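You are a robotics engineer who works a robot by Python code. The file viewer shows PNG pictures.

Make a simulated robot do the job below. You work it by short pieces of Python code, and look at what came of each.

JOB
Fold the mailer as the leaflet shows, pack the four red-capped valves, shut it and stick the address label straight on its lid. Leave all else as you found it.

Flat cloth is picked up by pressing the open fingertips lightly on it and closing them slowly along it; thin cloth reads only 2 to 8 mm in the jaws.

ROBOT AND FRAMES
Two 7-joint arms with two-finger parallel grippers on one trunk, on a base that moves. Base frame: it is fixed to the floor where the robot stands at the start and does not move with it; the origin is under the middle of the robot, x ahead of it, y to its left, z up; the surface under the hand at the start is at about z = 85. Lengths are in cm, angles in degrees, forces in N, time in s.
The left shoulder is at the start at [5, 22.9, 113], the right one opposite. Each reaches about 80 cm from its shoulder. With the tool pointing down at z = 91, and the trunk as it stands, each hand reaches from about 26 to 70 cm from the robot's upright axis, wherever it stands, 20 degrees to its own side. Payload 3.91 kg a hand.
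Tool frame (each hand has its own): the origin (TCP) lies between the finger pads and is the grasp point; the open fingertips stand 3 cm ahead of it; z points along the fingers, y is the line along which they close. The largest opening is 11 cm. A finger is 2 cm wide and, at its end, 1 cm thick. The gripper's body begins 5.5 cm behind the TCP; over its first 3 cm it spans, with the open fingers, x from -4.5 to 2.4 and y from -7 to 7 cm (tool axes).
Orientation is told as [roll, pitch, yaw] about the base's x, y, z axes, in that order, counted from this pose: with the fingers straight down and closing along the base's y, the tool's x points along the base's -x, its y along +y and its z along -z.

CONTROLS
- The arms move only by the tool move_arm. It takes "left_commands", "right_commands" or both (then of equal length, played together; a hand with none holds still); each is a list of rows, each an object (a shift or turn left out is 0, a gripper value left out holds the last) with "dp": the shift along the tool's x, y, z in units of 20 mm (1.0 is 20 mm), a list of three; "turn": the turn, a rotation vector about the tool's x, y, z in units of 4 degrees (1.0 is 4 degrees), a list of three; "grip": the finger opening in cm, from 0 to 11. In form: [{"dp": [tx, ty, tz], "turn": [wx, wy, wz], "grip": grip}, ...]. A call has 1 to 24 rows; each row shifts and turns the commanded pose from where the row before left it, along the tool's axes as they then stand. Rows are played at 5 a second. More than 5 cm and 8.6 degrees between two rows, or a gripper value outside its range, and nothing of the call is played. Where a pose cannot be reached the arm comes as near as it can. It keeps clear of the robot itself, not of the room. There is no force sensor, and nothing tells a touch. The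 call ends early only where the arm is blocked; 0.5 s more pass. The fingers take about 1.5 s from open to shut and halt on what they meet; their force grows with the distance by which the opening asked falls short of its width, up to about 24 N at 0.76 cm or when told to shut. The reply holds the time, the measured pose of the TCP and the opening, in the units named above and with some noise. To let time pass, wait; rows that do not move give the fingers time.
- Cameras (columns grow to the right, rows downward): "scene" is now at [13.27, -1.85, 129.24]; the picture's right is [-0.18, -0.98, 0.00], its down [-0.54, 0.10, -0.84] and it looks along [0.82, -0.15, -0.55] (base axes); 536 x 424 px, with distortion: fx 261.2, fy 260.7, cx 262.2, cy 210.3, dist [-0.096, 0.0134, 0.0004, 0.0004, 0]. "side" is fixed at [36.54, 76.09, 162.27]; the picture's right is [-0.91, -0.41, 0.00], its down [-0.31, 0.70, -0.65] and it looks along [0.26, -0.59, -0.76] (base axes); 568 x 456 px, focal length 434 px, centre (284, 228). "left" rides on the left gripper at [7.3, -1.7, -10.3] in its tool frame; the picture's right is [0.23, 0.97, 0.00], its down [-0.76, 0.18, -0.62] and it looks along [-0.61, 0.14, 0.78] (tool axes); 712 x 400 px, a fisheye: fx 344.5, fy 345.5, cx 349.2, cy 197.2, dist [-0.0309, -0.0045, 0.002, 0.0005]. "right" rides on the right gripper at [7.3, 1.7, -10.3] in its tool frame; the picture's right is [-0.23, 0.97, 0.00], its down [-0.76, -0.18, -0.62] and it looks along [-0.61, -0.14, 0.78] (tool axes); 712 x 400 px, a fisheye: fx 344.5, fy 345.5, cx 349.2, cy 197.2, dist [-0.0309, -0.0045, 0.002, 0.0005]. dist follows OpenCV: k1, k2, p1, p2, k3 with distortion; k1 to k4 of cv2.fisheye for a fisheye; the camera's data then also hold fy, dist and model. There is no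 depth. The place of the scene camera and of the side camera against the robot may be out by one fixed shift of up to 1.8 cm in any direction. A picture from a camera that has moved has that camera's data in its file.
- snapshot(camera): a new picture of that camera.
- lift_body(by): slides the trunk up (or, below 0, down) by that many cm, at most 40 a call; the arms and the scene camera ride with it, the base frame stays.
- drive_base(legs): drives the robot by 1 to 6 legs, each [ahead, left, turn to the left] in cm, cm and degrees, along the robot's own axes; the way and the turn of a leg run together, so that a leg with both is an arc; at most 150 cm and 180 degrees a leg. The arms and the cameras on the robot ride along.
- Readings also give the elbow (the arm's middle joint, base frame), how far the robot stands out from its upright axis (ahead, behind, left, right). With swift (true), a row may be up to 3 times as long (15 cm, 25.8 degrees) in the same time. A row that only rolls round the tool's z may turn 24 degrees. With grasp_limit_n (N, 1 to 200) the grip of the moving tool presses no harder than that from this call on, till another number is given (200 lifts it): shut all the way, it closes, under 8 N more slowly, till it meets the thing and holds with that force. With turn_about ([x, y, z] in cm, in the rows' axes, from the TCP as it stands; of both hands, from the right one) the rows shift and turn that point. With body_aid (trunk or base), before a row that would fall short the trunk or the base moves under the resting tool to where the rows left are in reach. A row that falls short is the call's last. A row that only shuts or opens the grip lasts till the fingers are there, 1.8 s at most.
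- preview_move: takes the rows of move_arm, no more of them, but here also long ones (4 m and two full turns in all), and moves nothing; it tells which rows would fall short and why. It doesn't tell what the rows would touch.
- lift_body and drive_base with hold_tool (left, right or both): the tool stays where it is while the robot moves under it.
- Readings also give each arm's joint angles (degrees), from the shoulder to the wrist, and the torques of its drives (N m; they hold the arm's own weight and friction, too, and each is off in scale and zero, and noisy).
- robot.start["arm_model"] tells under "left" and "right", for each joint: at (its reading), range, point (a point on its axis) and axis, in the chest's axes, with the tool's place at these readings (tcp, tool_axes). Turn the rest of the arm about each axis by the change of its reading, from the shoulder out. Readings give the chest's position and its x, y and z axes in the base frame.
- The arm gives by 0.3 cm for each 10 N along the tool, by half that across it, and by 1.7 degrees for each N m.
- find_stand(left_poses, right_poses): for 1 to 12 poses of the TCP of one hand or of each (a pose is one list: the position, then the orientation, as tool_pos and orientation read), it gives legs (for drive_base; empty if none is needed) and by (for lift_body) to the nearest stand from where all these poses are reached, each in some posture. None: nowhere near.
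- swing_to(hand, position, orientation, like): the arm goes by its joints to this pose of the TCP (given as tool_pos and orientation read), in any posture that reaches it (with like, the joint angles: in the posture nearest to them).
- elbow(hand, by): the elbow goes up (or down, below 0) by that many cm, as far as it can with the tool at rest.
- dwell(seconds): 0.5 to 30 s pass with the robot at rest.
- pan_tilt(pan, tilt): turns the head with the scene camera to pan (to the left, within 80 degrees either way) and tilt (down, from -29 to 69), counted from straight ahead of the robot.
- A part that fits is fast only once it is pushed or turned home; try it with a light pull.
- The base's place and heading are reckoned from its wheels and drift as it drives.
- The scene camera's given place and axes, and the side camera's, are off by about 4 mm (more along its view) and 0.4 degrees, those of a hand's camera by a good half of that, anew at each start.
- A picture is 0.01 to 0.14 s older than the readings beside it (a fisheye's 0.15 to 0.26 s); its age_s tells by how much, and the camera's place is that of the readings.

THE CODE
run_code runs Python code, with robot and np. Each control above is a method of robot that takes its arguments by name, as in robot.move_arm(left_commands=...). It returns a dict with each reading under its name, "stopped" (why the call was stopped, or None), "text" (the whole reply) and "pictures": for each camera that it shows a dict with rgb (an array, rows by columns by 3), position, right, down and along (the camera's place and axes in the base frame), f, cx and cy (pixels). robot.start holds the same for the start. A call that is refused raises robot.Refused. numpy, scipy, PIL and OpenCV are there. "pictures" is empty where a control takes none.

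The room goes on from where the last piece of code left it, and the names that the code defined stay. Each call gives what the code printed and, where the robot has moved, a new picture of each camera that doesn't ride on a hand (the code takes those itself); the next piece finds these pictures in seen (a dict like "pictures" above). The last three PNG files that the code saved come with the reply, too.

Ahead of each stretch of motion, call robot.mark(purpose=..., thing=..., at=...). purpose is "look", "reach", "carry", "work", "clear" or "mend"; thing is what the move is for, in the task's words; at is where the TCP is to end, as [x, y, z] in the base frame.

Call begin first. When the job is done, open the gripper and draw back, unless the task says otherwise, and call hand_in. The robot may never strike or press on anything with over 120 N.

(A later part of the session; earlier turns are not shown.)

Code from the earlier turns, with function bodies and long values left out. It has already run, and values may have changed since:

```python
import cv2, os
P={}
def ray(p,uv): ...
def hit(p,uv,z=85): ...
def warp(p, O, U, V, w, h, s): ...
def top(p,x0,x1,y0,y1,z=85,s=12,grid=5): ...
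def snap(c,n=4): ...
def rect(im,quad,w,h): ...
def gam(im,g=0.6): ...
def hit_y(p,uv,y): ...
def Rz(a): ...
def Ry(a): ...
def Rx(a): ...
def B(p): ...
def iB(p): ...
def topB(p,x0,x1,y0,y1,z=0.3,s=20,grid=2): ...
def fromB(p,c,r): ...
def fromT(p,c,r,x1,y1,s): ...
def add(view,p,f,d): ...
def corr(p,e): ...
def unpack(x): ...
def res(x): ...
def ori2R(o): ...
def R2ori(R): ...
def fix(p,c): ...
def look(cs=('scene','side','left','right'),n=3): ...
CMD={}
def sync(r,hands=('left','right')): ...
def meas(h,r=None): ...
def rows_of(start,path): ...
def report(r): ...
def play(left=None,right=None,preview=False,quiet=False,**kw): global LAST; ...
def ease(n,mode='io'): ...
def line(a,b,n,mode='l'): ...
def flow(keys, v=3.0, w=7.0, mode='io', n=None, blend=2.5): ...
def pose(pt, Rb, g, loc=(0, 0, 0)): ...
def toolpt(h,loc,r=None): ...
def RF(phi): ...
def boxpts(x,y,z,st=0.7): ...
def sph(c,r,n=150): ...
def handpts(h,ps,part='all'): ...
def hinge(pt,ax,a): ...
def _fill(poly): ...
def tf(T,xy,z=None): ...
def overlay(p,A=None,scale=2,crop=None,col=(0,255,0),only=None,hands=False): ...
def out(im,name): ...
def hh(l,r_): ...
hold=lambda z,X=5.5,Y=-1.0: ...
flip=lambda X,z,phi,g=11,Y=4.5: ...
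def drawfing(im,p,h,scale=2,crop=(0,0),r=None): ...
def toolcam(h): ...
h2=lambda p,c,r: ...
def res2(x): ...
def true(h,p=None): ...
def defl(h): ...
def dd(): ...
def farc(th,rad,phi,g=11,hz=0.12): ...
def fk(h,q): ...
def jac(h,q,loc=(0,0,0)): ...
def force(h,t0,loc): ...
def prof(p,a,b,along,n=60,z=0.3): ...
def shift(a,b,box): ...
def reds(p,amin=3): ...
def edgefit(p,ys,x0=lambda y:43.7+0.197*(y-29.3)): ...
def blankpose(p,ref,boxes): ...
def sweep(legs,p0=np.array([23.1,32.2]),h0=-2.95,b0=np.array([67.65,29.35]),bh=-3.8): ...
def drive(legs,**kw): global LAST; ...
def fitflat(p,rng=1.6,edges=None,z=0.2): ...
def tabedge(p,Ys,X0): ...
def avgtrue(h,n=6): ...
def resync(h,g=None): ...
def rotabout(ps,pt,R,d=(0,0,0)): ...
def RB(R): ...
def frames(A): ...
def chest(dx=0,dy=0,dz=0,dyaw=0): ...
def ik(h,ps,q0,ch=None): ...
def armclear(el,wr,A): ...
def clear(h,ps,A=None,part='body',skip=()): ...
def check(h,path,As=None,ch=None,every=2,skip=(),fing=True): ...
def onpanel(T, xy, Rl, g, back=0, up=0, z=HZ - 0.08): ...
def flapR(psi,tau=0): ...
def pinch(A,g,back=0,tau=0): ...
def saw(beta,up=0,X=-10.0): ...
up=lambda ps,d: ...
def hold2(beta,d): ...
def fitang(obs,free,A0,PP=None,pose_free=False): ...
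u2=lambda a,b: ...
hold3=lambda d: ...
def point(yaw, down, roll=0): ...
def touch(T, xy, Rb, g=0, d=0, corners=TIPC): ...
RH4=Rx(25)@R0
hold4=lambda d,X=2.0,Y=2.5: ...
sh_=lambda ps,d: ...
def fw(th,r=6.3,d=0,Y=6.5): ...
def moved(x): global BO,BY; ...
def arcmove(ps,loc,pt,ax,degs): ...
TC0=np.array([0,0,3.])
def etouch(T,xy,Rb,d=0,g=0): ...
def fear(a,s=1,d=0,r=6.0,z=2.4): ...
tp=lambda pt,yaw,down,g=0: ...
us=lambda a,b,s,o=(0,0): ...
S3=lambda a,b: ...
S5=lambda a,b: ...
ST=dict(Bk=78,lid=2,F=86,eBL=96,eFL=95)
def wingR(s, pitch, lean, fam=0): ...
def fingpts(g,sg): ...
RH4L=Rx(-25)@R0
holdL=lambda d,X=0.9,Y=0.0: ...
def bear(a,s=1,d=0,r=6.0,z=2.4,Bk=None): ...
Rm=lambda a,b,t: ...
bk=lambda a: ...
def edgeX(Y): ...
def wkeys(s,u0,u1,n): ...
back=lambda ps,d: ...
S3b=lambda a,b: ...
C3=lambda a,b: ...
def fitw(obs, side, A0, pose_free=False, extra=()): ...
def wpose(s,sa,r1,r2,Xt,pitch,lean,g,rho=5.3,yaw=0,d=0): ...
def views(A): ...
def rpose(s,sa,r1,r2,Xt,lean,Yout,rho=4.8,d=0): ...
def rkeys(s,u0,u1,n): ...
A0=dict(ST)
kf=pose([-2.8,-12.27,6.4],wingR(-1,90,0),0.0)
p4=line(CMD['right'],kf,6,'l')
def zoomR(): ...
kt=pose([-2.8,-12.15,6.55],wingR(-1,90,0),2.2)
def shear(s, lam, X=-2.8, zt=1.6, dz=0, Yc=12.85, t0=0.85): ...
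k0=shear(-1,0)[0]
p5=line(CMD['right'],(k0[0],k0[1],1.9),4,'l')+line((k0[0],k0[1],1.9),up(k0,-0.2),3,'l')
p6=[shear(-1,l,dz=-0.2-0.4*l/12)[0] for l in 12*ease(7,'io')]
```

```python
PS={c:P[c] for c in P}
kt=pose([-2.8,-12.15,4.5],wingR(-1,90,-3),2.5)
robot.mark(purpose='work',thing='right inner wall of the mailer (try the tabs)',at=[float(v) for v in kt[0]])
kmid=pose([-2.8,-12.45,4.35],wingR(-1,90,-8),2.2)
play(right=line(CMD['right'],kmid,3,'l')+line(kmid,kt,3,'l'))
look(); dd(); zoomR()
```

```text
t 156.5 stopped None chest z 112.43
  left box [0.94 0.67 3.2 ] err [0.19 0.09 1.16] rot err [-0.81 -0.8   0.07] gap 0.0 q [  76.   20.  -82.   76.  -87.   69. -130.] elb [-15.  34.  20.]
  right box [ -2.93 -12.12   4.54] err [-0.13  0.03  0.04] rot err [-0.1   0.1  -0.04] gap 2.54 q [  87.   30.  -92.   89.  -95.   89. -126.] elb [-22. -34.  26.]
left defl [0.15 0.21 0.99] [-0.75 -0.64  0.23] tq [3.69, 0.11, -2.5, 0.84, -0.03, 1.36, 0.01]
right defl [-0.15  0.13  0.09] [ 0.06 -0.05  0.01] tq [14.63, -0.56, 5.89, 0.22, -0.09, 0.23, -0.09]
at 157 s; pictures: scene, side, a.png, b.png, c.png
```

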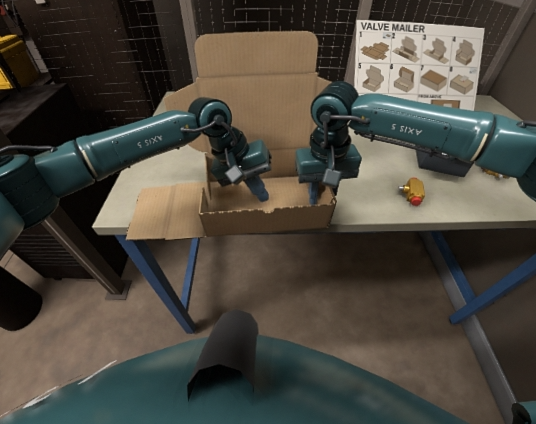

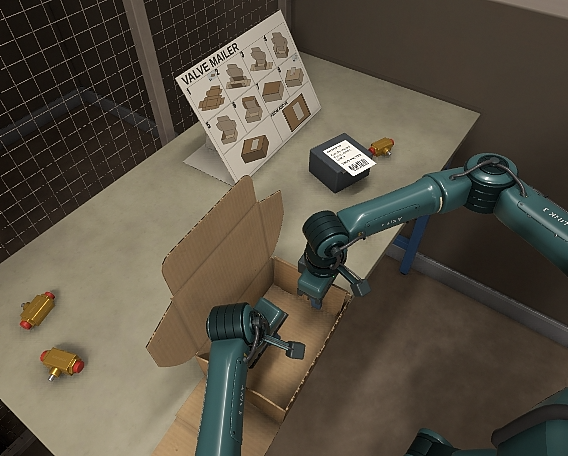

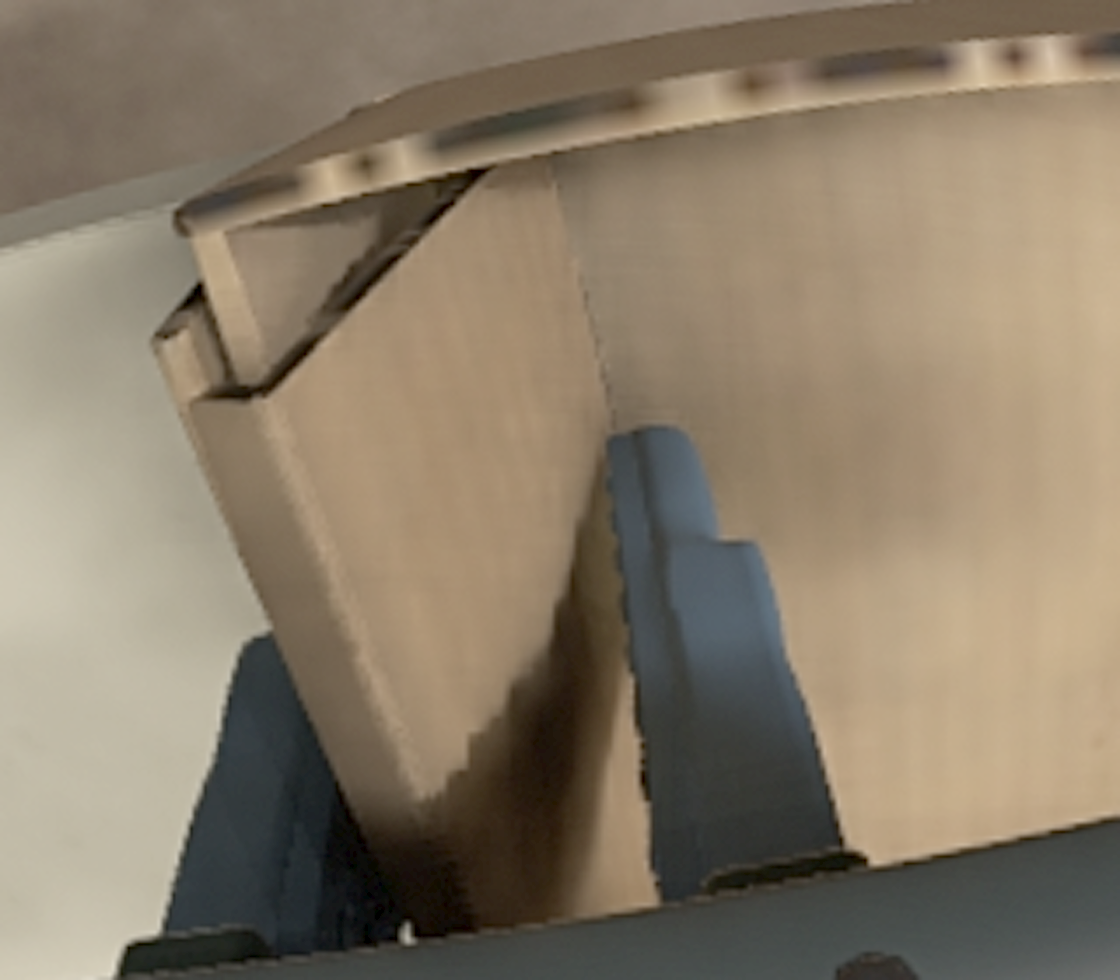

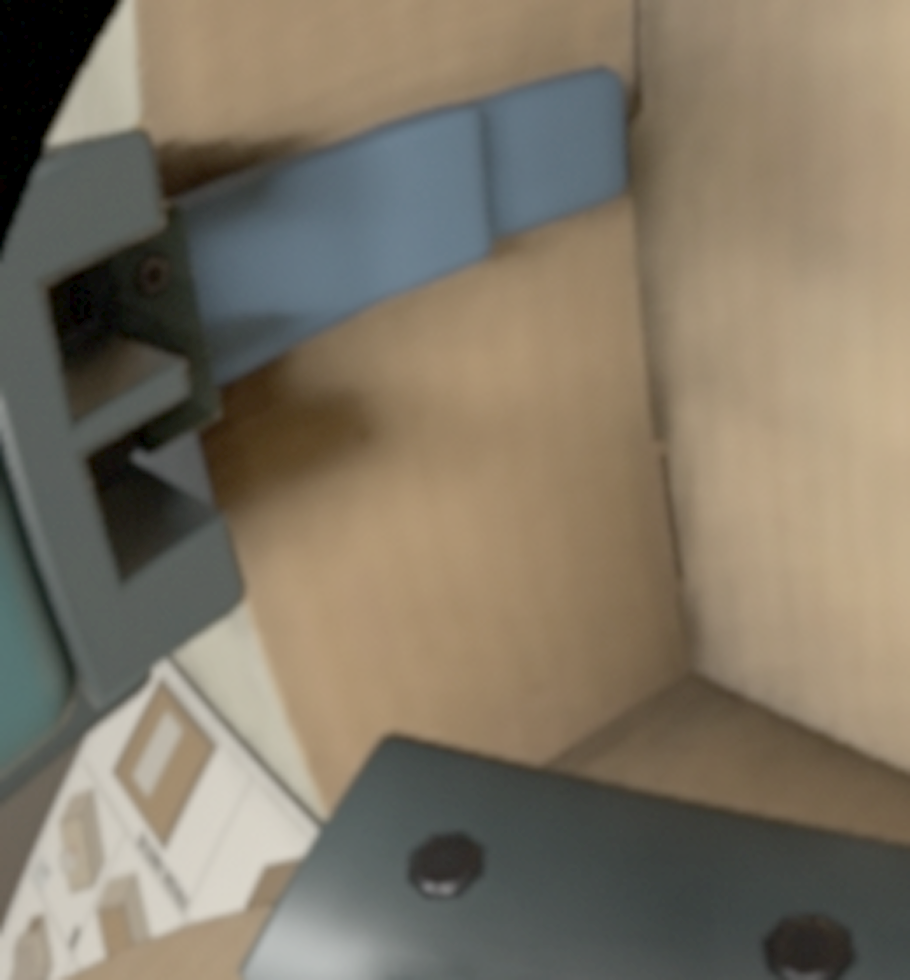

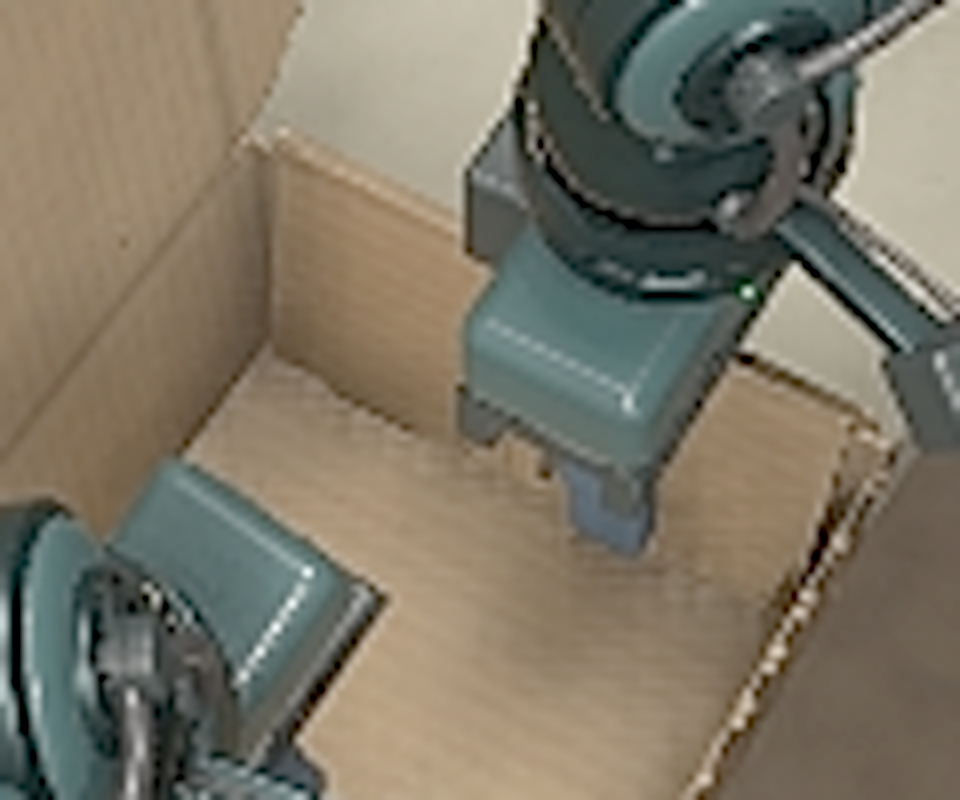

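```python
A1=dict(A0,sR=90,r1R=90,r2R=90,Bk=85)
out(overlay(PS['side'],A1,4,(130,165,380,430)),'a.png')
out(gam(cv2.resize(PS['left']['rgb'][90:200,140:220],None,fx=9,fy=9,interpolation=cv2.INTER_CUBIC),.7),'b.png')
out(overlay(PS['right'],A1,7,(230,10,390,150)),'c.png')
print(iB(PS['right']['position']),iB(PS['left']['position']))
```

```text
[-10.46  -9.07  14.34] [-5.96  4.43 12.74]
at 157 s; pictures: a.png, b.png, c.png
```

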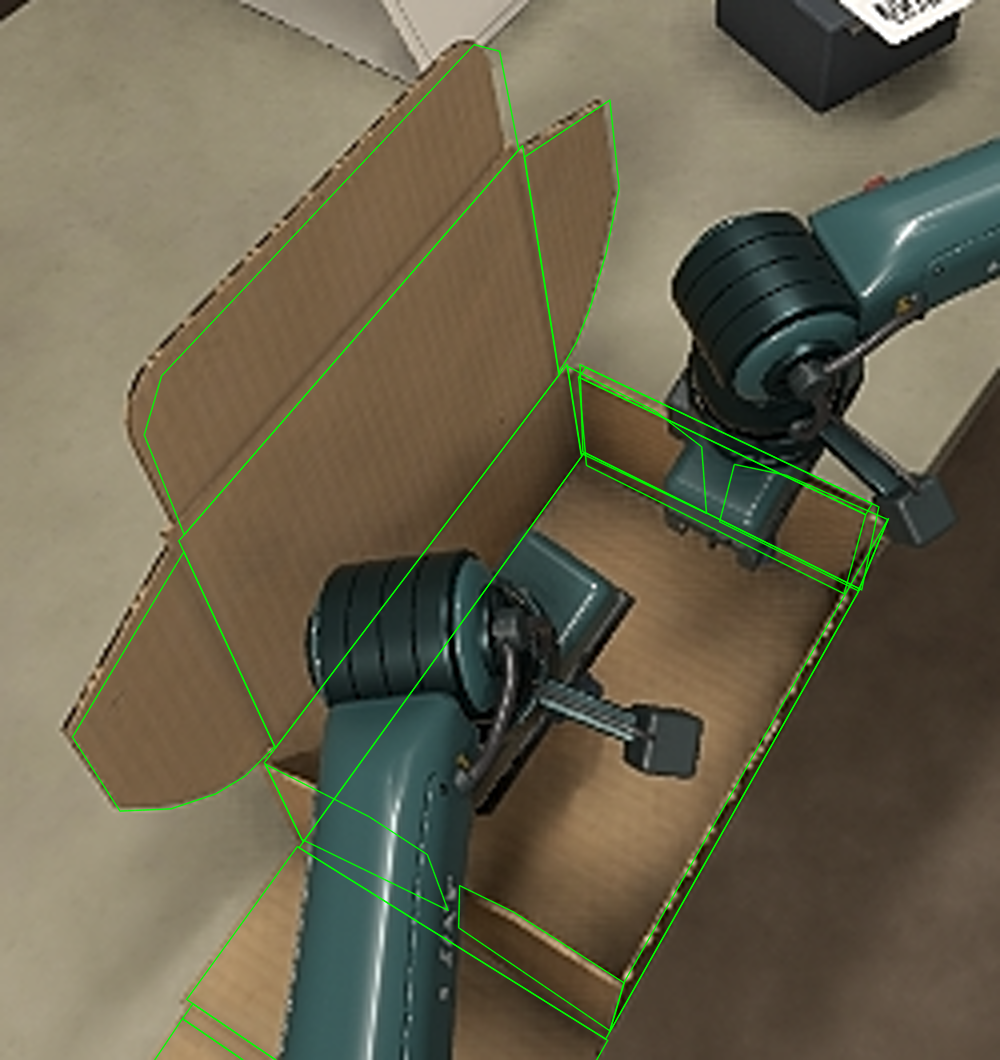

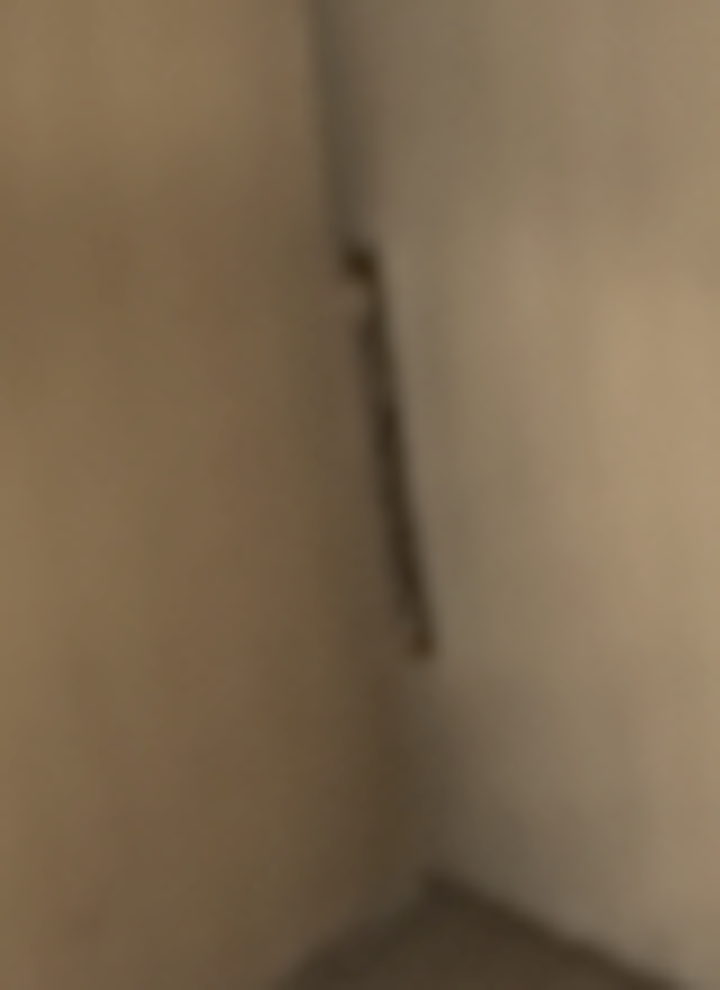

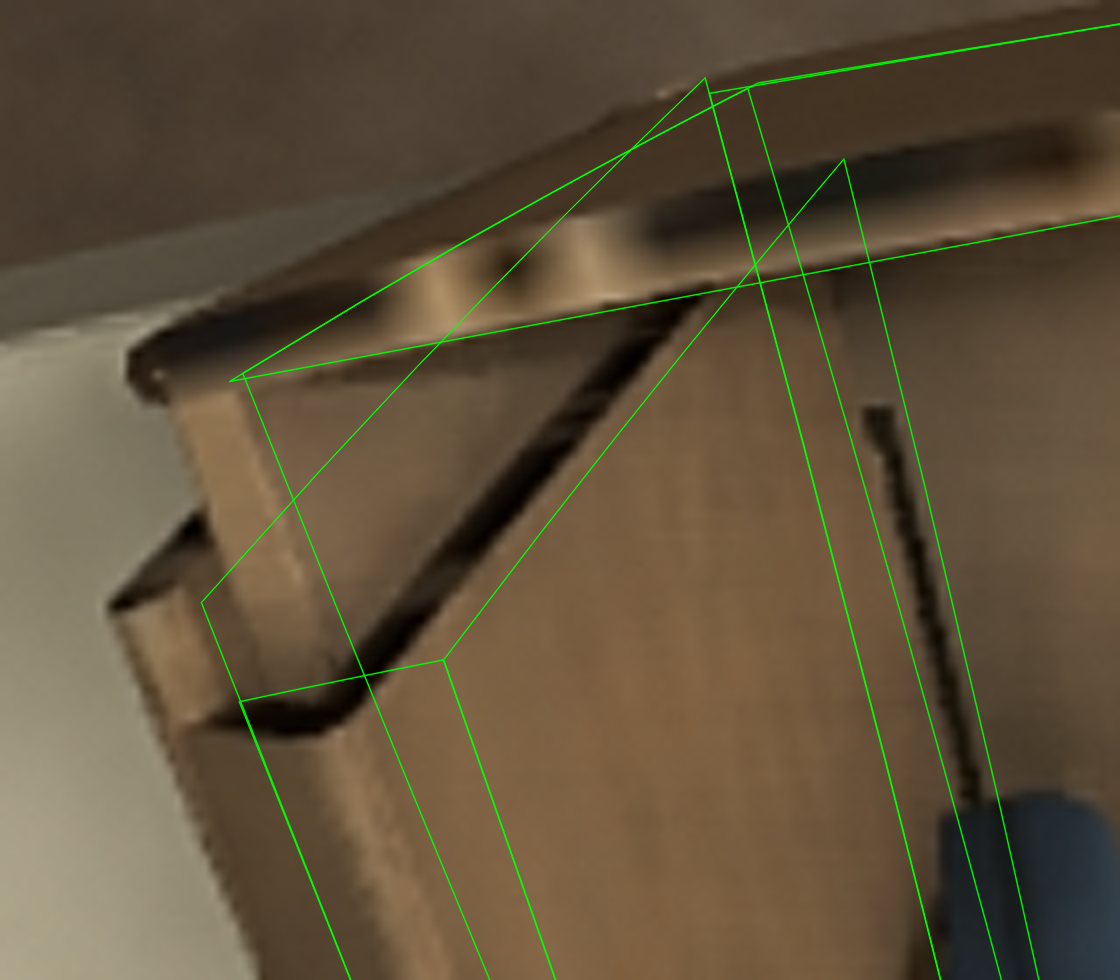

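```python
tr=true('right'); p=P['left']
for y0 in (5.5,6,6.5,7):
    o=[]
    for uv in [(150,130),(165,205),(213,512),(243,598)]:
        d=tr[1].T@ray(p,us(*uv,3.5))[0]; c=tr[1].T@(p['position']-tr[0]); t=(y0-c[1])/d[1]; o.append((c+t*d)[[0,2]].round(2))
    print(y0,o)
def presspose(s,pit,ztop,g,Xt=-2.8,Y=12.33):
    Rb=wingR(s,90+pit,0); e=Rb@np.array([-4.5,0,-8.5]); ztip=ztop-e[2]
    return pose([Xt,s*Y,ztip],Rb,g,TC0)
Ah=dict(A0,sR=90,r1R=90,r2R=90,Bk=84.5)
for pit in (12,15,18):
    k=presspose(-1,pit,8.0,1.0); print(pit,iB(k[0]+k[1]@TC0).round(2),iB(k[0]+k[1]@np.array([-4.5,0,-5.5])).round(2),clear('right',k,Ah,'body',skip=('sR','r1R','r2R','eBR','eFR')),clear('right',k,Ah,'fing',skip=('sR','r1R','r2R','eBR','eFR')),hh(CMD['left'],k))
    check('right',[k],Ah)
```

```text
5.5 [array([ 2.25, -5.54]), array([ 1.55, -5.48]), array([-1.32, -5.66]), array([-2.27, -5.63])]
6 [array([ 2.28, -5.7 ]), array([ 1.62, -5.64]), array([-1.12, -5.82]), array([-2.03, -5.78])]
6.5 [array([ 2.31, -5.86]), array([ 1.68, -5.81]), array([-0.93, -5.97]), array([-1.79, -5.94])]
7 [array([ 2.34, -6.02]), array([ 1.74, -5.97]), array([-0.73, -6.13]), array([-1.54, -6.1 ])]
12 [ -2.8  -12.33   0.62] [  3.37 -12.33   8.  ] dR 3.0 tab 8.0 base 0.3 tab 0.4 3.3
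0 [ -2.2 -12.3   3.6] body r1R 0.1 tab 8.0 | fing r2R 0.1 tab 0.4 | arm 4.1 q [  85.   25.  -91.   74.  -85.   94. -136.] e0.0 el [-21. -32.  25.]
15 [ -2.8  -12.33   0.95] [  3.75 -12.33   8.  ] dR 1.9 tab 8.0 base 0.5 tab 0.7 3.3
0 [ -2.  -12.3   3.9] body r1R 0.2 tab 8.0 | fing r2R 0.1 tab 0.7 | arm 3.0 q [  85.   23.  -91.   70.  -83.   97. -138.] e0.0 el [-21. -31.  25.]
18 [ -2.8  -12.33   1.31] [  4.11 -12.33   8.  ] dR 0.8 tab 8.0 base 0.8 tab 1.0 3.2
0 [ -1.9 -12.3   4.2] body r1R 0.2 tab 8.0 | fing r2R 0.1 tab 1.0 | arm 1.9 q [  85.   22.  -91.   66.  -82.   99. -140.] e0.0 el [-20. -30.  25.]
at 157 s; pictures: none, as the robot has not moved
```

```python
def presspose(s,zt,g,Xt=0.0,Y=12.62,pit=64,lean=-3): return pose([Xt,s*Y,zt],wingR(s,pit,lean),g,TC0)
ka=presspose(-1,2.3,2.0,Y=12.35); kb=presspose(-1,2.1,0.0); kc=presspose(-1,-1.1,0.0)
check('right',[ka,presspose(-1,1.3,1.1)],Ah,every=1,skip=('sR','r1R','r2R','eBR','eFR')); print(hh(CMD['left'],presspose(-1,1.3,1.1)))
kmid=pose([-1.8,-12.25,2.1],wingR(-1,78,-3),2.3,TC0)
p5=flow([CMD['right'],kmid,ka],v=1.0,w=5,blend=0.5)+line(ka,kb,4,'l')+[kb]
robot.mark(purpose='work',thing='right inner wall of the mailer (press tabs home)',at=[float(v) for v in presspose(-1,1.3,1.1)[0]])
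play(right=p5+line(kb,kc,8,'o'),grasp_limit_n=10)
look(); dd(); print(toolpt('right',TC0))
out(gam(cv2.resize(P['right']['rgb'][0:400,180:540],None,fx=2.7,fy=2.7,interpolation=cv2.INTER_CUBIC),.6),'a.png')
out(gam(cv2.resize(P['left']['rgb'][0:280,0:260],None,fx=3.5,fy=3.5,interpolation=cv2.INTER_CUBIC),.6),'b.png')
out(gam(cv2.resize(P['side']['rgb'][240:340,240:380],None,fx=8,fy=8,interpolation=cv2.INTER_CUBIC),.6),'c.png')
```

```text
0 [ -1.3 -12.2   5. ] body F 3.0 tab 8.6 | fing base 1.6 tab 1.8 | arm 9.8 q [  87.   37.  -96.  106. -120.   75. -112.] e0.0 el [-25. -37.  26.]
1 [ -1.3 -12.5   4. ] body F 2.5 tab 7.6 | fing base 0.6 tab 0.8 | arm 8.8 q [  86.   38.  -96.  106. -121.   74. -112.] e0.0 el [-25. -37.  25.]
3.7
t 161.9 stopped None chest z 112.36
  left box [0.94 0.71 3.19] err [0.19 0.13 1.15] rot err [-0.88 -1.3   0.17] gap 0.0 q [  76.   20.  -82.   76.  -88.   69. -131.] elb [-15.  34.  20.]
  right box [ -1.46 -12.46   3.96] err [-0.14  0.02  2.37] rot err [ 1.11  0.38 -0.07] gap 1.13 q [  85.   38.  -95.  105. -120.   74. -113.] elb [-25. -37.  25.]
left defl [ 0.18 -0.08  1.15] [-0.78 -1.05  0.2 ] tq [3.67, -0.67, -1.85, 2.13, 0.71, 1.89, 0.06]
right defl [-0.22  0.06  2.18] [ 0.93  0.82 -0.03] tq [-3.79, -2.64, -7.06, -0.32, 1.05, -0.41, -0.3]
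[ -0.16 -12.55   1.26]
at 163 s; pictures: scene, side, a.png, b.png, c.png
```

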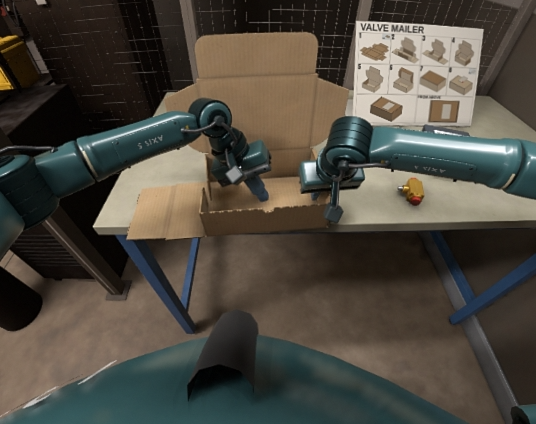

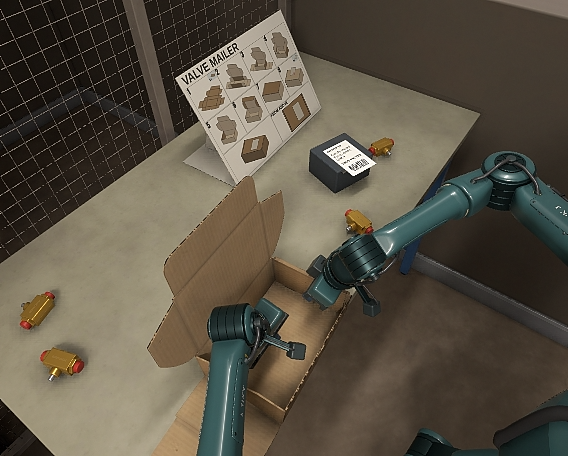

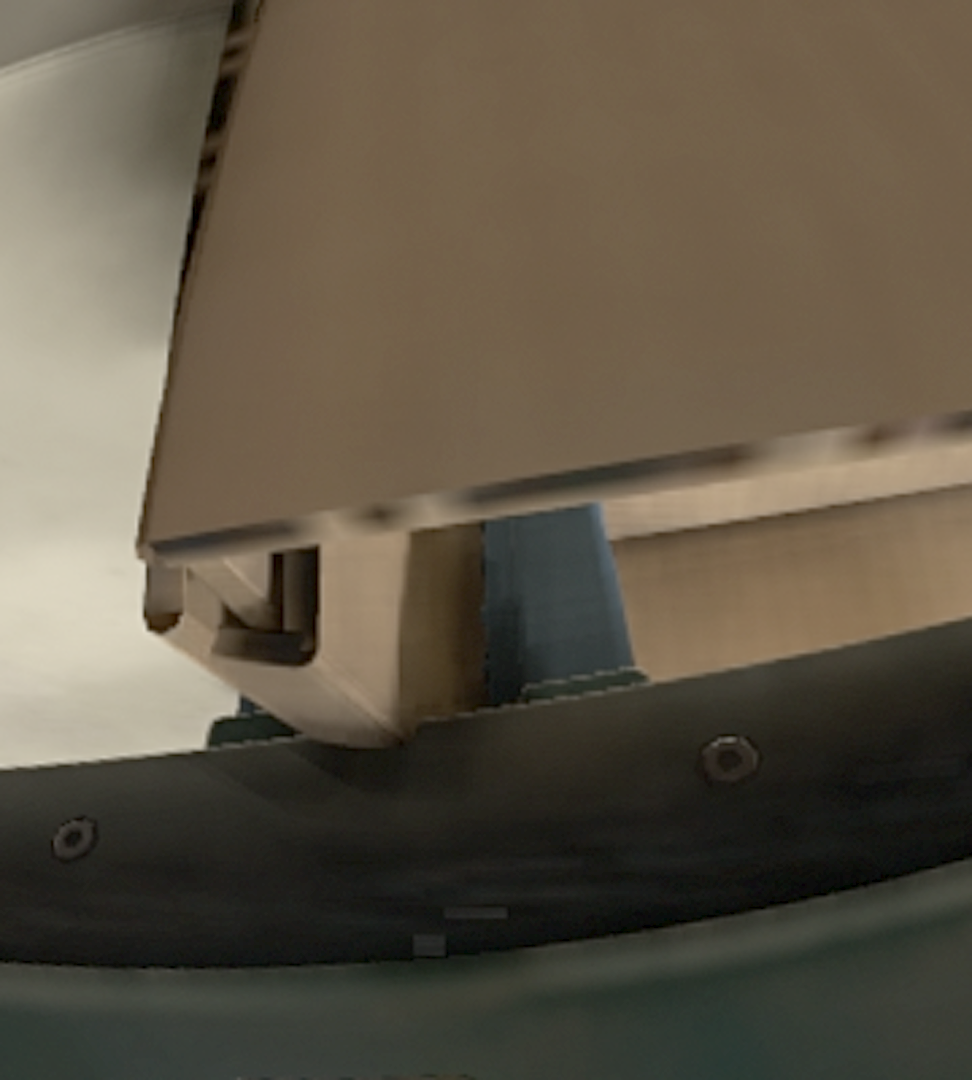

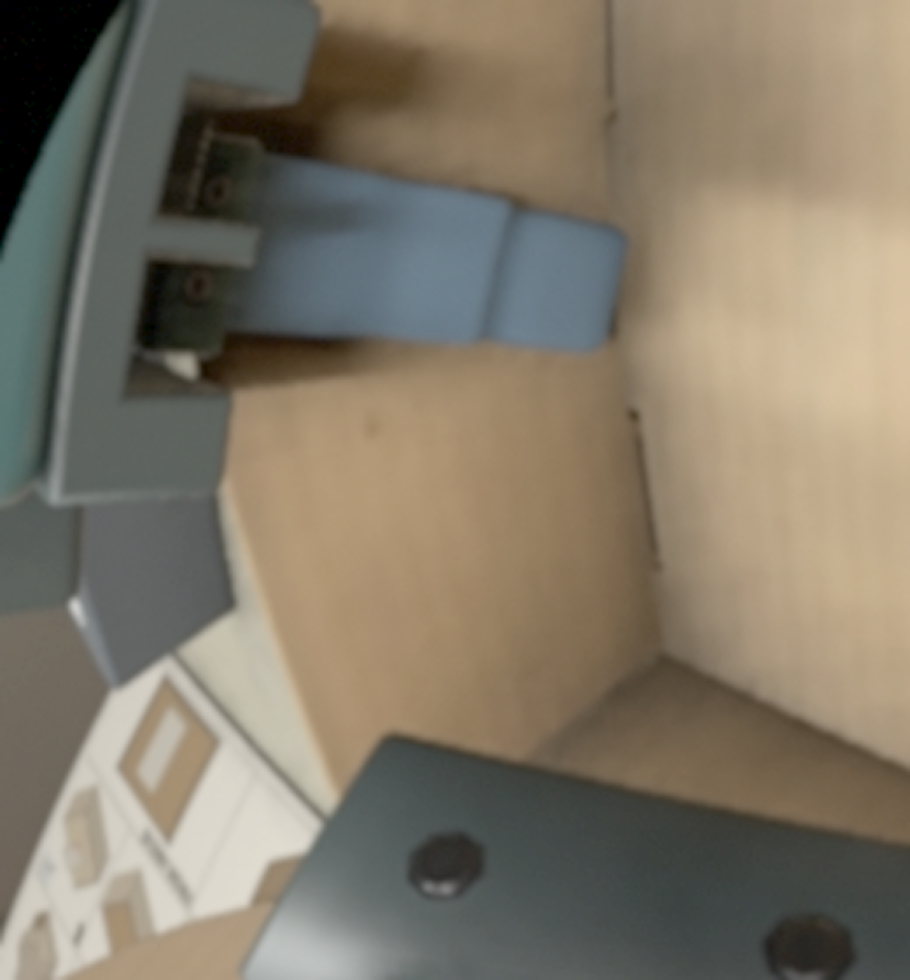

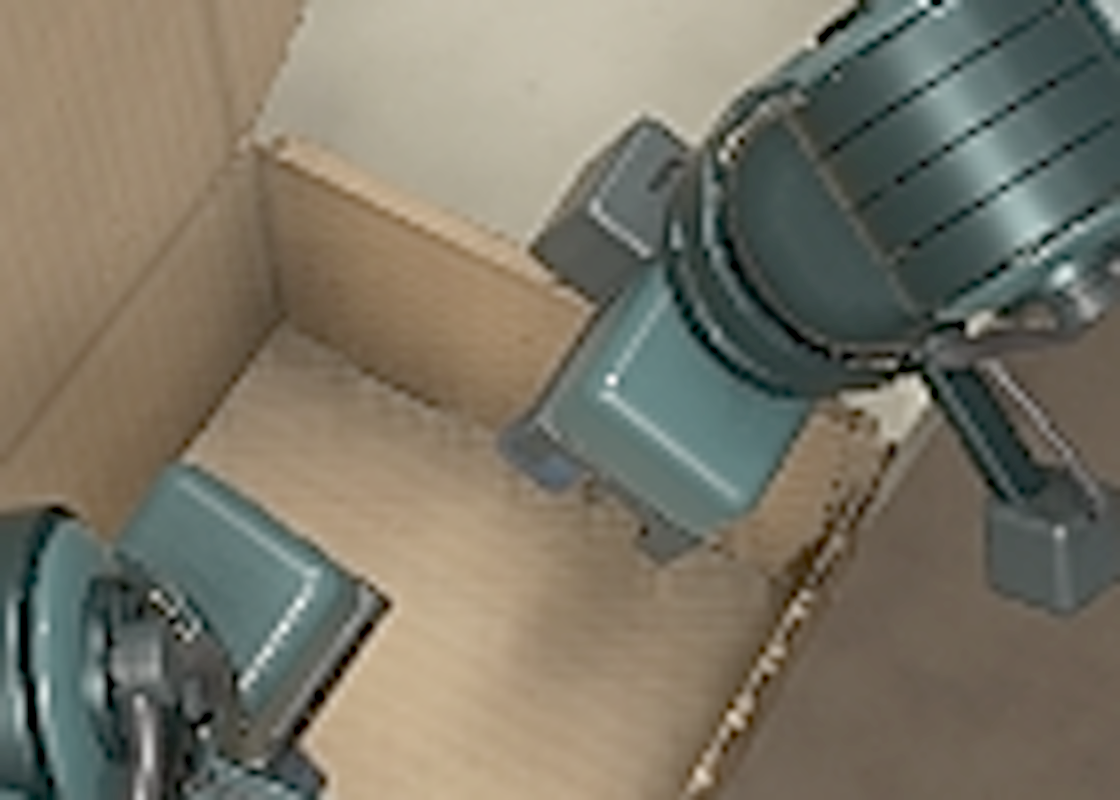

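```python
PS2={c:P[c] for c in P}
k1=(CMD['right'][0],CMD['right'][1],2.4); k2=presspose(-1,2.2,2.6,Y=12.45)
robot.mark(purpose='work',thing='right inner wall of the mailer (try the tabs)',at=[float(v) for v in k2[0]])
play(right=line(CMD['right'],k1,2,'l')+line(k1,k2,6,'io'))
look(); dd(); print(toolpt('right',TC0))
def zoomR():
    out(gam(cv2.resize(P['right']['rgb'][0:400,180:540],None,fx=2.7,fy=2.7,interpolation=cv2.INTER_CUBIC),.6),'a.png')
    out(gam(cv2.resize(P['left']['rgb'][0:280,0:260],None,fx=3.5,fy=3.5,interpolation=cv2.INTER_CUBIC),.6),'b.png')
    out(gam(cv2.resize(P['side']['rgb'][240:340,240:380],None,fx=8,fy=8,interpolation=cv2.INTER_CUBIC),.6),'c.png')
zoomR()
```

```text
t 165.8 stopped None chest z 112.33
  left box [0.95 0.71 3.16] err [0.2  0.13 1.12] rot err [-0.91 -0.79  0.17] gap 0.0 q [  76.   20.  -82.   76.  -87.   69. -130.] elb [-15.  34.  20.]
  right box [ -1.54 -12.47   4.94] err [-0.22 -0.16  0.05] rot err [ 0.12  0.06 -0.04] gap 2.52 q [  86.   38.  -95.  106. -120.   76. -112.] elb [-25. -37.  25.]
left defl [0.11 0.16 1.13] [-0.73 -0.59  0.3 ] tq [4.19, 0.03, -1.63, 0.8, -0.08, 1.25, 0.0]
right defl [-0.13 -0.11 -0.07] [ 0.18 -0.01  0.04] tq [13.09, 0.09, 5.89, 1.22, -0.47, -0.09, -0.09]
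[ -0.23 -12.6    2.25]
at 166 s; pictures: scene, side, a.png, b.png, c.png
```

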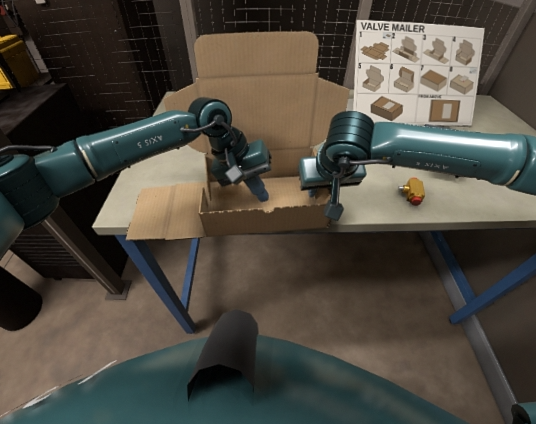

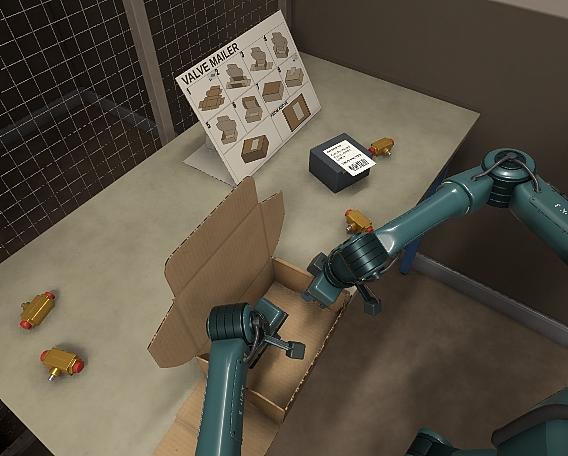

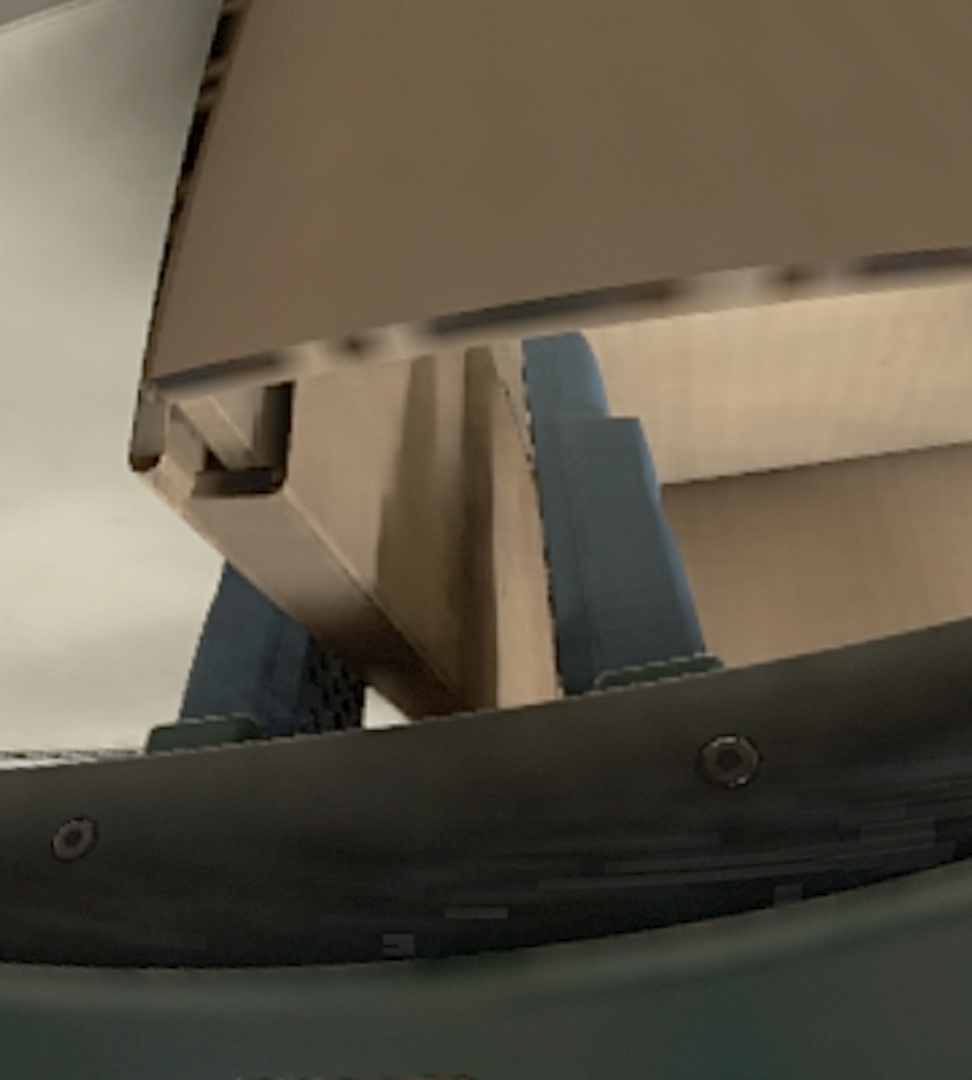

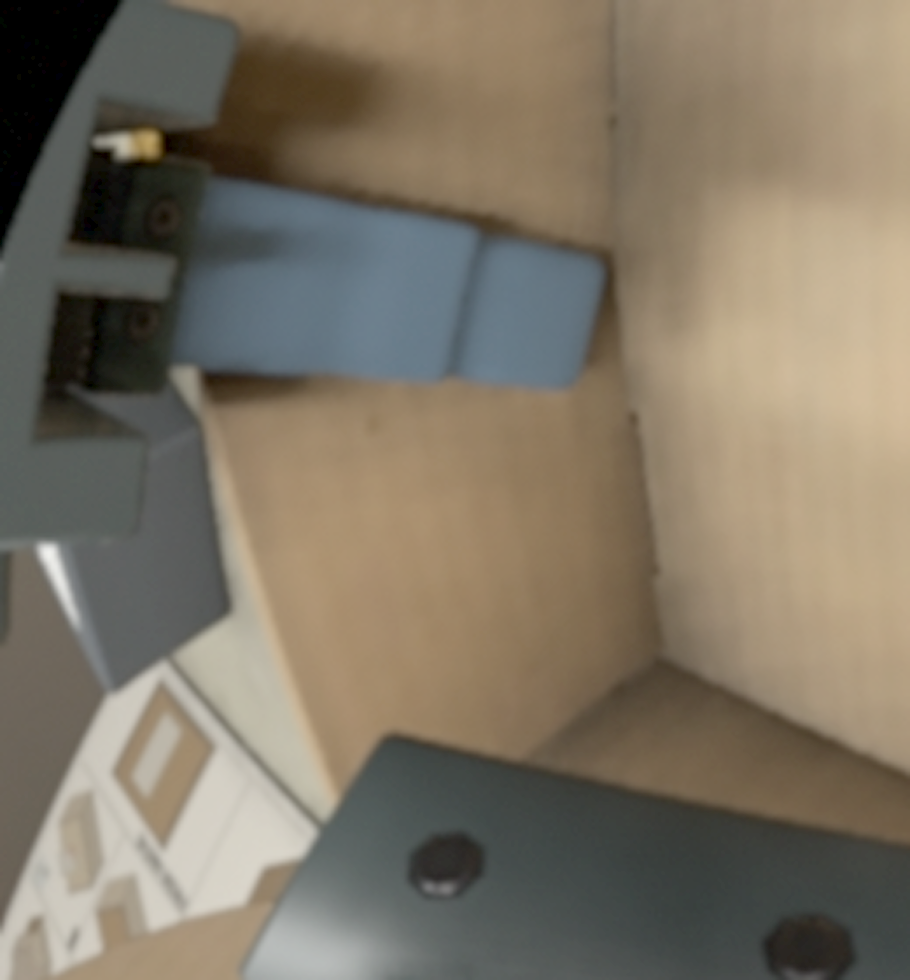

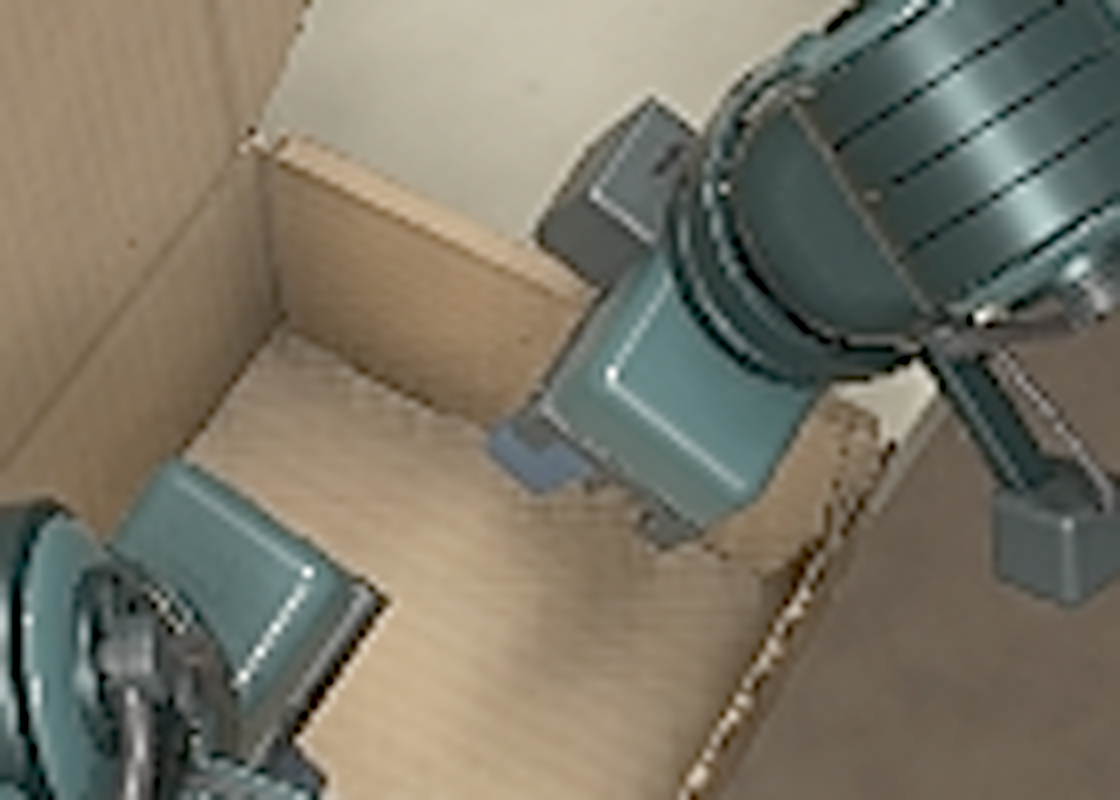

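```python
ST.update(Bk=84.5,F=84.5,sR=90,r1R=90,r2R=90,eBR=90,eFR=90); A0=dict(ST)
print([(Y,round(edgeX(Y),2)) for Y in (-12,0,12,26,35)])
WK=np.array([(0,0,0,-5.9,50,0,7,5.0,0),(15,3,3,-5.9,50,2,7,4.2,1),(30,6,6,-5.9,51,5,7,3.6,2),(45,9,9,-5.9,54,10,7,3.5,4),(60,9,9,-5.9,60,15,7,3.8,6),(72,10,10,-5.8,66,19,7,4.2,6),(78,11,11,-5.6,69,20,7,4.4,6),(85,12,12,-4.4,75,19,7,4.8,6),(90,16,15,-3.2,81,16,7,5.2,4),(90.5,26,22,-2.0,87,13,7,5.3,1),(90.5,42,26,-1.6,90,12,7,5.3,0),(90.5,60,30,-1.6,90,11,7,5.3,0)],float)
w0=wpose(1,*WK[0],d=-0.9); Rw=wingR(1,50,0)
Lk=[CMD['left'],holdL(2.0,.8,.8),pose([0.3,3,8],Rm(RH4L,Rw,.08),0.5,TC0),pose([-0.5,9,11.3],Rm(RH4L,Rw,.25),2,TC0),pose([-3,17,11.3],Rm(RH4L,Rw,.5),4.5,TC0),pose([-8,27,6],Rm(RH4L,Rw,.85),6.6,TC0),back(w0,6.0),back(w0,2.5),w0]
c=CMD['right']; Rr=wingR(-1,64,-3)
Rk=[c,pose([-0.8,-12.45,6],Rr,2.6,TC0),pose([-1,-12.3,10.3],Rm(Rr,RH4,.15),2.2,TC0),pose([-0.5,-8,10.8],Rm(Rr,RH4,.5),0.8,TC0),pose([0.5,-2,7.5],Rm(Rr,RH4,.88),0,TC0),hold4(3,.9,-0.2),hold4(0.3,.9,0)]
pL=flow(Lk,v=2.8,w=7.5,blend=1.4); n=len(pL)
pR=flow(Rk,n=n-4,blend=1.0,mode='i'); pR+=line(pR[-1],hold4(-1.35,.9,0),4,'o')
print(n); check('left',pL,A0,every=2); check('right',pR,A0,every=2)
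print([float(hh(a,b)) for a,b in zip(pL,pR)])
r=play(left=pL,right=pR,preview=True)
```

```text
[(-12, np.float64(-7.55)), (0, np.float64(-6.58)), (12, np.float64(-5.6)), (26, np.float64(-4.46)), (35, np.float64(-3.73))]
23
0 [0.8 0.7 2.7] body eBL 2.2 tab 5.1 | fing base 0.1 tab -0.5 | arm 4.1 q [  76.   20.  -83.   76.  -88.   69. -129.] e0.0 el [-15.  34.  21.]
2 [0.8 1.3 5.2] body eBL 2.6 tab 7.7 | fing base 1.9 tab 2.1 | arm 5.1 q [  79.   22.  -82.   80.  -89.   70. -121.] e0.0 el [-15.  35.  22.]
4 [0.3 3.3 9.2] body eBL 4.2 tab 11.7 | fing base 5.7 tab 5.9 | arm 6.7 q [  83.   26.  -81.   86.  -89.   73. -116.] e0.0 el [-15.  37.  24.]
6 [-0.5  7.2 12.5] body dL 6.2 tab 15.2 | fing eBL 4.7 tab 9.0 | arm 9.7 q [  87.   33.  -81.   95.  -90.   76. -113.] e0.0 el [-16.  40.  26.]
8 [-1.8 11.9 14.1] body dL 8.3 tab 16.9 | fing eFL 3.1 tab 10.4 | arm 13.9 q [  89.   41.  -81.  105.  -94.   78. -111.] e0.0 el [-18.  44.  27.]
10 [-3.7 16.8 14. ] body dL 11.3 tab 17.2 | fing eFL 3.9 tab 10.2 | arm 18.5 q [  90.   51.  -82.  116. -100.   78. -109.] e0.0 el [-21.  49.  28.]
12 [-6.  21.  12.1] body F 9.9 tab 16.2 | fing eFL 5.1 tab 8.5 | arm 20.4 q [  88.   60.  -85.  127. -110.   77. -106.] e0.0 el [-25.  52.  27.]
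14 [-8.5 25.1  9.7] body F 10.4 tab 15.6 | fing r2L 6.0 tab 7.2 | arm 20.7 q [  85.   70.  -88.  136. -122.   75. -104.] e0.0 el [-29.  55.  26.]
16 [-10.4  28.3   6.2] body F 11.5 tab 14.2 | fing r2L 3.7 tab 5.7 | arm 20.7 q [  78.   77.  -93.  142. -138.   71. -101.] e0.0 el [-33.  57.  25.]
18 [-11.1  30.1   1.8] body r2L 9.0 tab 11.2 | fing r2L 1.0 tab 4.1 | arm 18.4 q [  71.   78.  -99.  141. -156.   68.  -95.] e0.0 el [-34.  57.  24.]
20 [-8.9 30.1 -0.9] body r2L 5.6 tab 7.7 | fing r2L 0.9 tab 1.9 | arm 14.9 q [  69.   75. -100.  135. -159.   64.  -94.] e0.0 el [-33.  56.  23.]
22 [-7.8 30.1 -2.2] body r2L 3.9 tab 6.0 | fing r2L 0.9 tab 0.8 | arm 13.2 q [  68.   73. -101.  131. -160.   62.  -94.] e0.0 el [-32.  56.  23.]
0 [ -1.4 -12.3   5.3] body r1R 1.2 tab 8.9 | fing r2R 0.7 tab 2.0 | arm 10.1 q [  86.   37.  -95.  106. -120.   76. -112.] e0.0 el [-25. -37.  26.]
2 [ -1.8 -12.3   7.1] body r2R 3.0 tab 10.7 | fing r2R 0.7 tab 3.9 | arm 11.9 q [  88.   38.  -94.  108. -118.   78. -113.] e0.0 el [-25. -38.  26.]
4 [ -2.1 -12.3  10.1] body r2R 6.1 tab 13.9 | fing r2R 0.7 tab 6.9 | arm 15.1 q [  91.   39.  -91.  108. -113.   80. -115.] e0.0 el [-25. -38.  28.]
6 [ -2.1 -12.1  13. ] body sR 9.2 tab 17.0 | fing sR 1.8 tab 9.8 | arm 15.8 q [  93.   39.  -88.  105. -105.   81. -118.] e0.0 el [-25. -38.  29.]
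8 [ -1.5 -10.   13.4] body dR 8.6 tab 17.2 | fing r2R 2.2 tab 10.1 | arm 13.8 q [  92.   36.  -85.  100.  -98.   81. -122.] e0.0 el [-24. -37.  28.]
10 [-0.9 -7.7 13.1] body dR 7.3 tab 16.6 | fing r2R 4.0 tab 9.8 | arm 11.4 q [  90.   33.  -83.   94.  -92.   80. -125.] e0.0 el [-23. -35.  28.]
12 [-0.2 -5.  11.5] body dR 5.8 tab 14.5 | fing r2R 5.9 tab 8.2 | arm 8.9 q [  87.   29.  -82.   87.  -87.   78. -128.] e0.0 el [-22. -33.  26.]
14 [ 0.5 -2.6  9.5] body r2R 4.5 tab 12.2 | fing base 6.1 tab 6.3 | arm 6.7 q [  84.   25.  -81.   81.  -84.   76. -131.] e0.0 el [-21. -32.  25.]
16 [ 0.8 -0.9  6.8] body r2R 3.5 tab 9.3 | fing base 3.4 tab 3.6 | arm 5.4 q [  81.   22.  -82.   77.  -83.   74. -133.] e0.0 el [-21. -30.  23.]
18 [ 0.9 -0.4  3.6] body r2R 2.6 tab 6.1 | fing base 0.4 tab 0.5 | arm 4.9 q [  78.   21.  -83.   75.  -84.   71. -135.] e0.0 el [-21. -29.  21.]
20 [ 0.9 -0.4  2.7] body r2R 2.2 tab 5.2 | fing base 0.2 tab -0.4 | arm 4.8 q [  77.   20.  -83.   74.  -85.   71. -135.] e0.0 el [-21. -29.  21.]
22 [ 0.9 -0.4  2. ] body r2R 1.9 tab 4.4 | fing base 0.2 tab -1.2 | arm 4.7 q [  76.   20.  -83.   74.  -85.   70. -136.] e0.0 el [-21. -29.  21.]
[3.9, 3.9, 4.2, 4.9, 6.1, 7.8, 9.8, 11.2, 12.6, 14.0, 15.3, 16.4, 17.3, 18.3, 19.7, 21.2, 22.0, 23.0, 23.5, 23.3, 23.0, 22.9, 22.8]
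every row is in reach
at 166 s; pictures: scene, side
```

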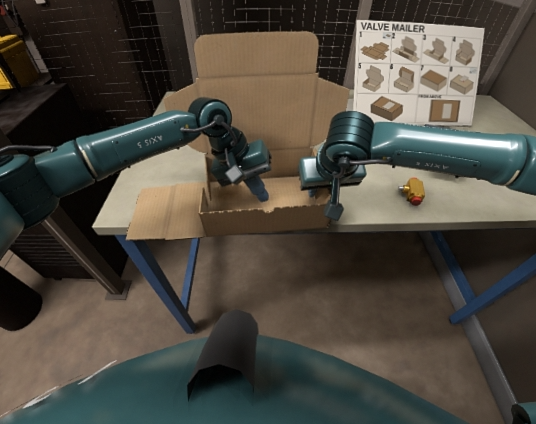

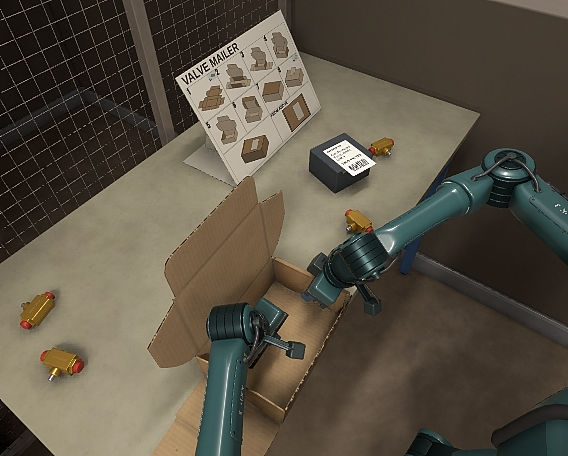

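```python
print('post foot',hit(P['scene'],[(118,291)],0),'bin',hit(P['scene'],[(20,325)],0),'cab',hit(P['scene'],[(62,280)],0),'elbow',B([-34,57,24]))
robot.mark(purpose='reach',thing='left side wall of the mailer (right hand holds the base)',at=[float(v) for v in w0[0]])
play(left=pL,right=pR,grasp_limit_n=200)
look(); views(A0)
```

```text
post foot [[ 85.34 113.33   0.  ]] bin [[ 74.5  163.58   0.  ]] cab [[ 97.78 147.23  -0.  ]] elbow [ 25.71 101.96 109.  ]
t 171.4 stopped None chest z 113.09
  left box [-7.93 30.16 -2.06] err [-0.1   0.03  0.17] rot err [-0.23 -0.   -0.14] gap 6.9 q [  63.   72.  -97.  130. -161.   62.  -94.] elb [-32.  56.  23.]
  right box [ 0.68 -0.28  3.19] err [-0.22  0.08  1.2 ] rot err [ 0.5  -0.2   0.26] gap 0.0 q [  76.   20.  -82.   74.  -86.   71. -136.] elb [-21. -29.  21.]
at 171 s; pictures: scene, side, a.png, b.png, c.png
```

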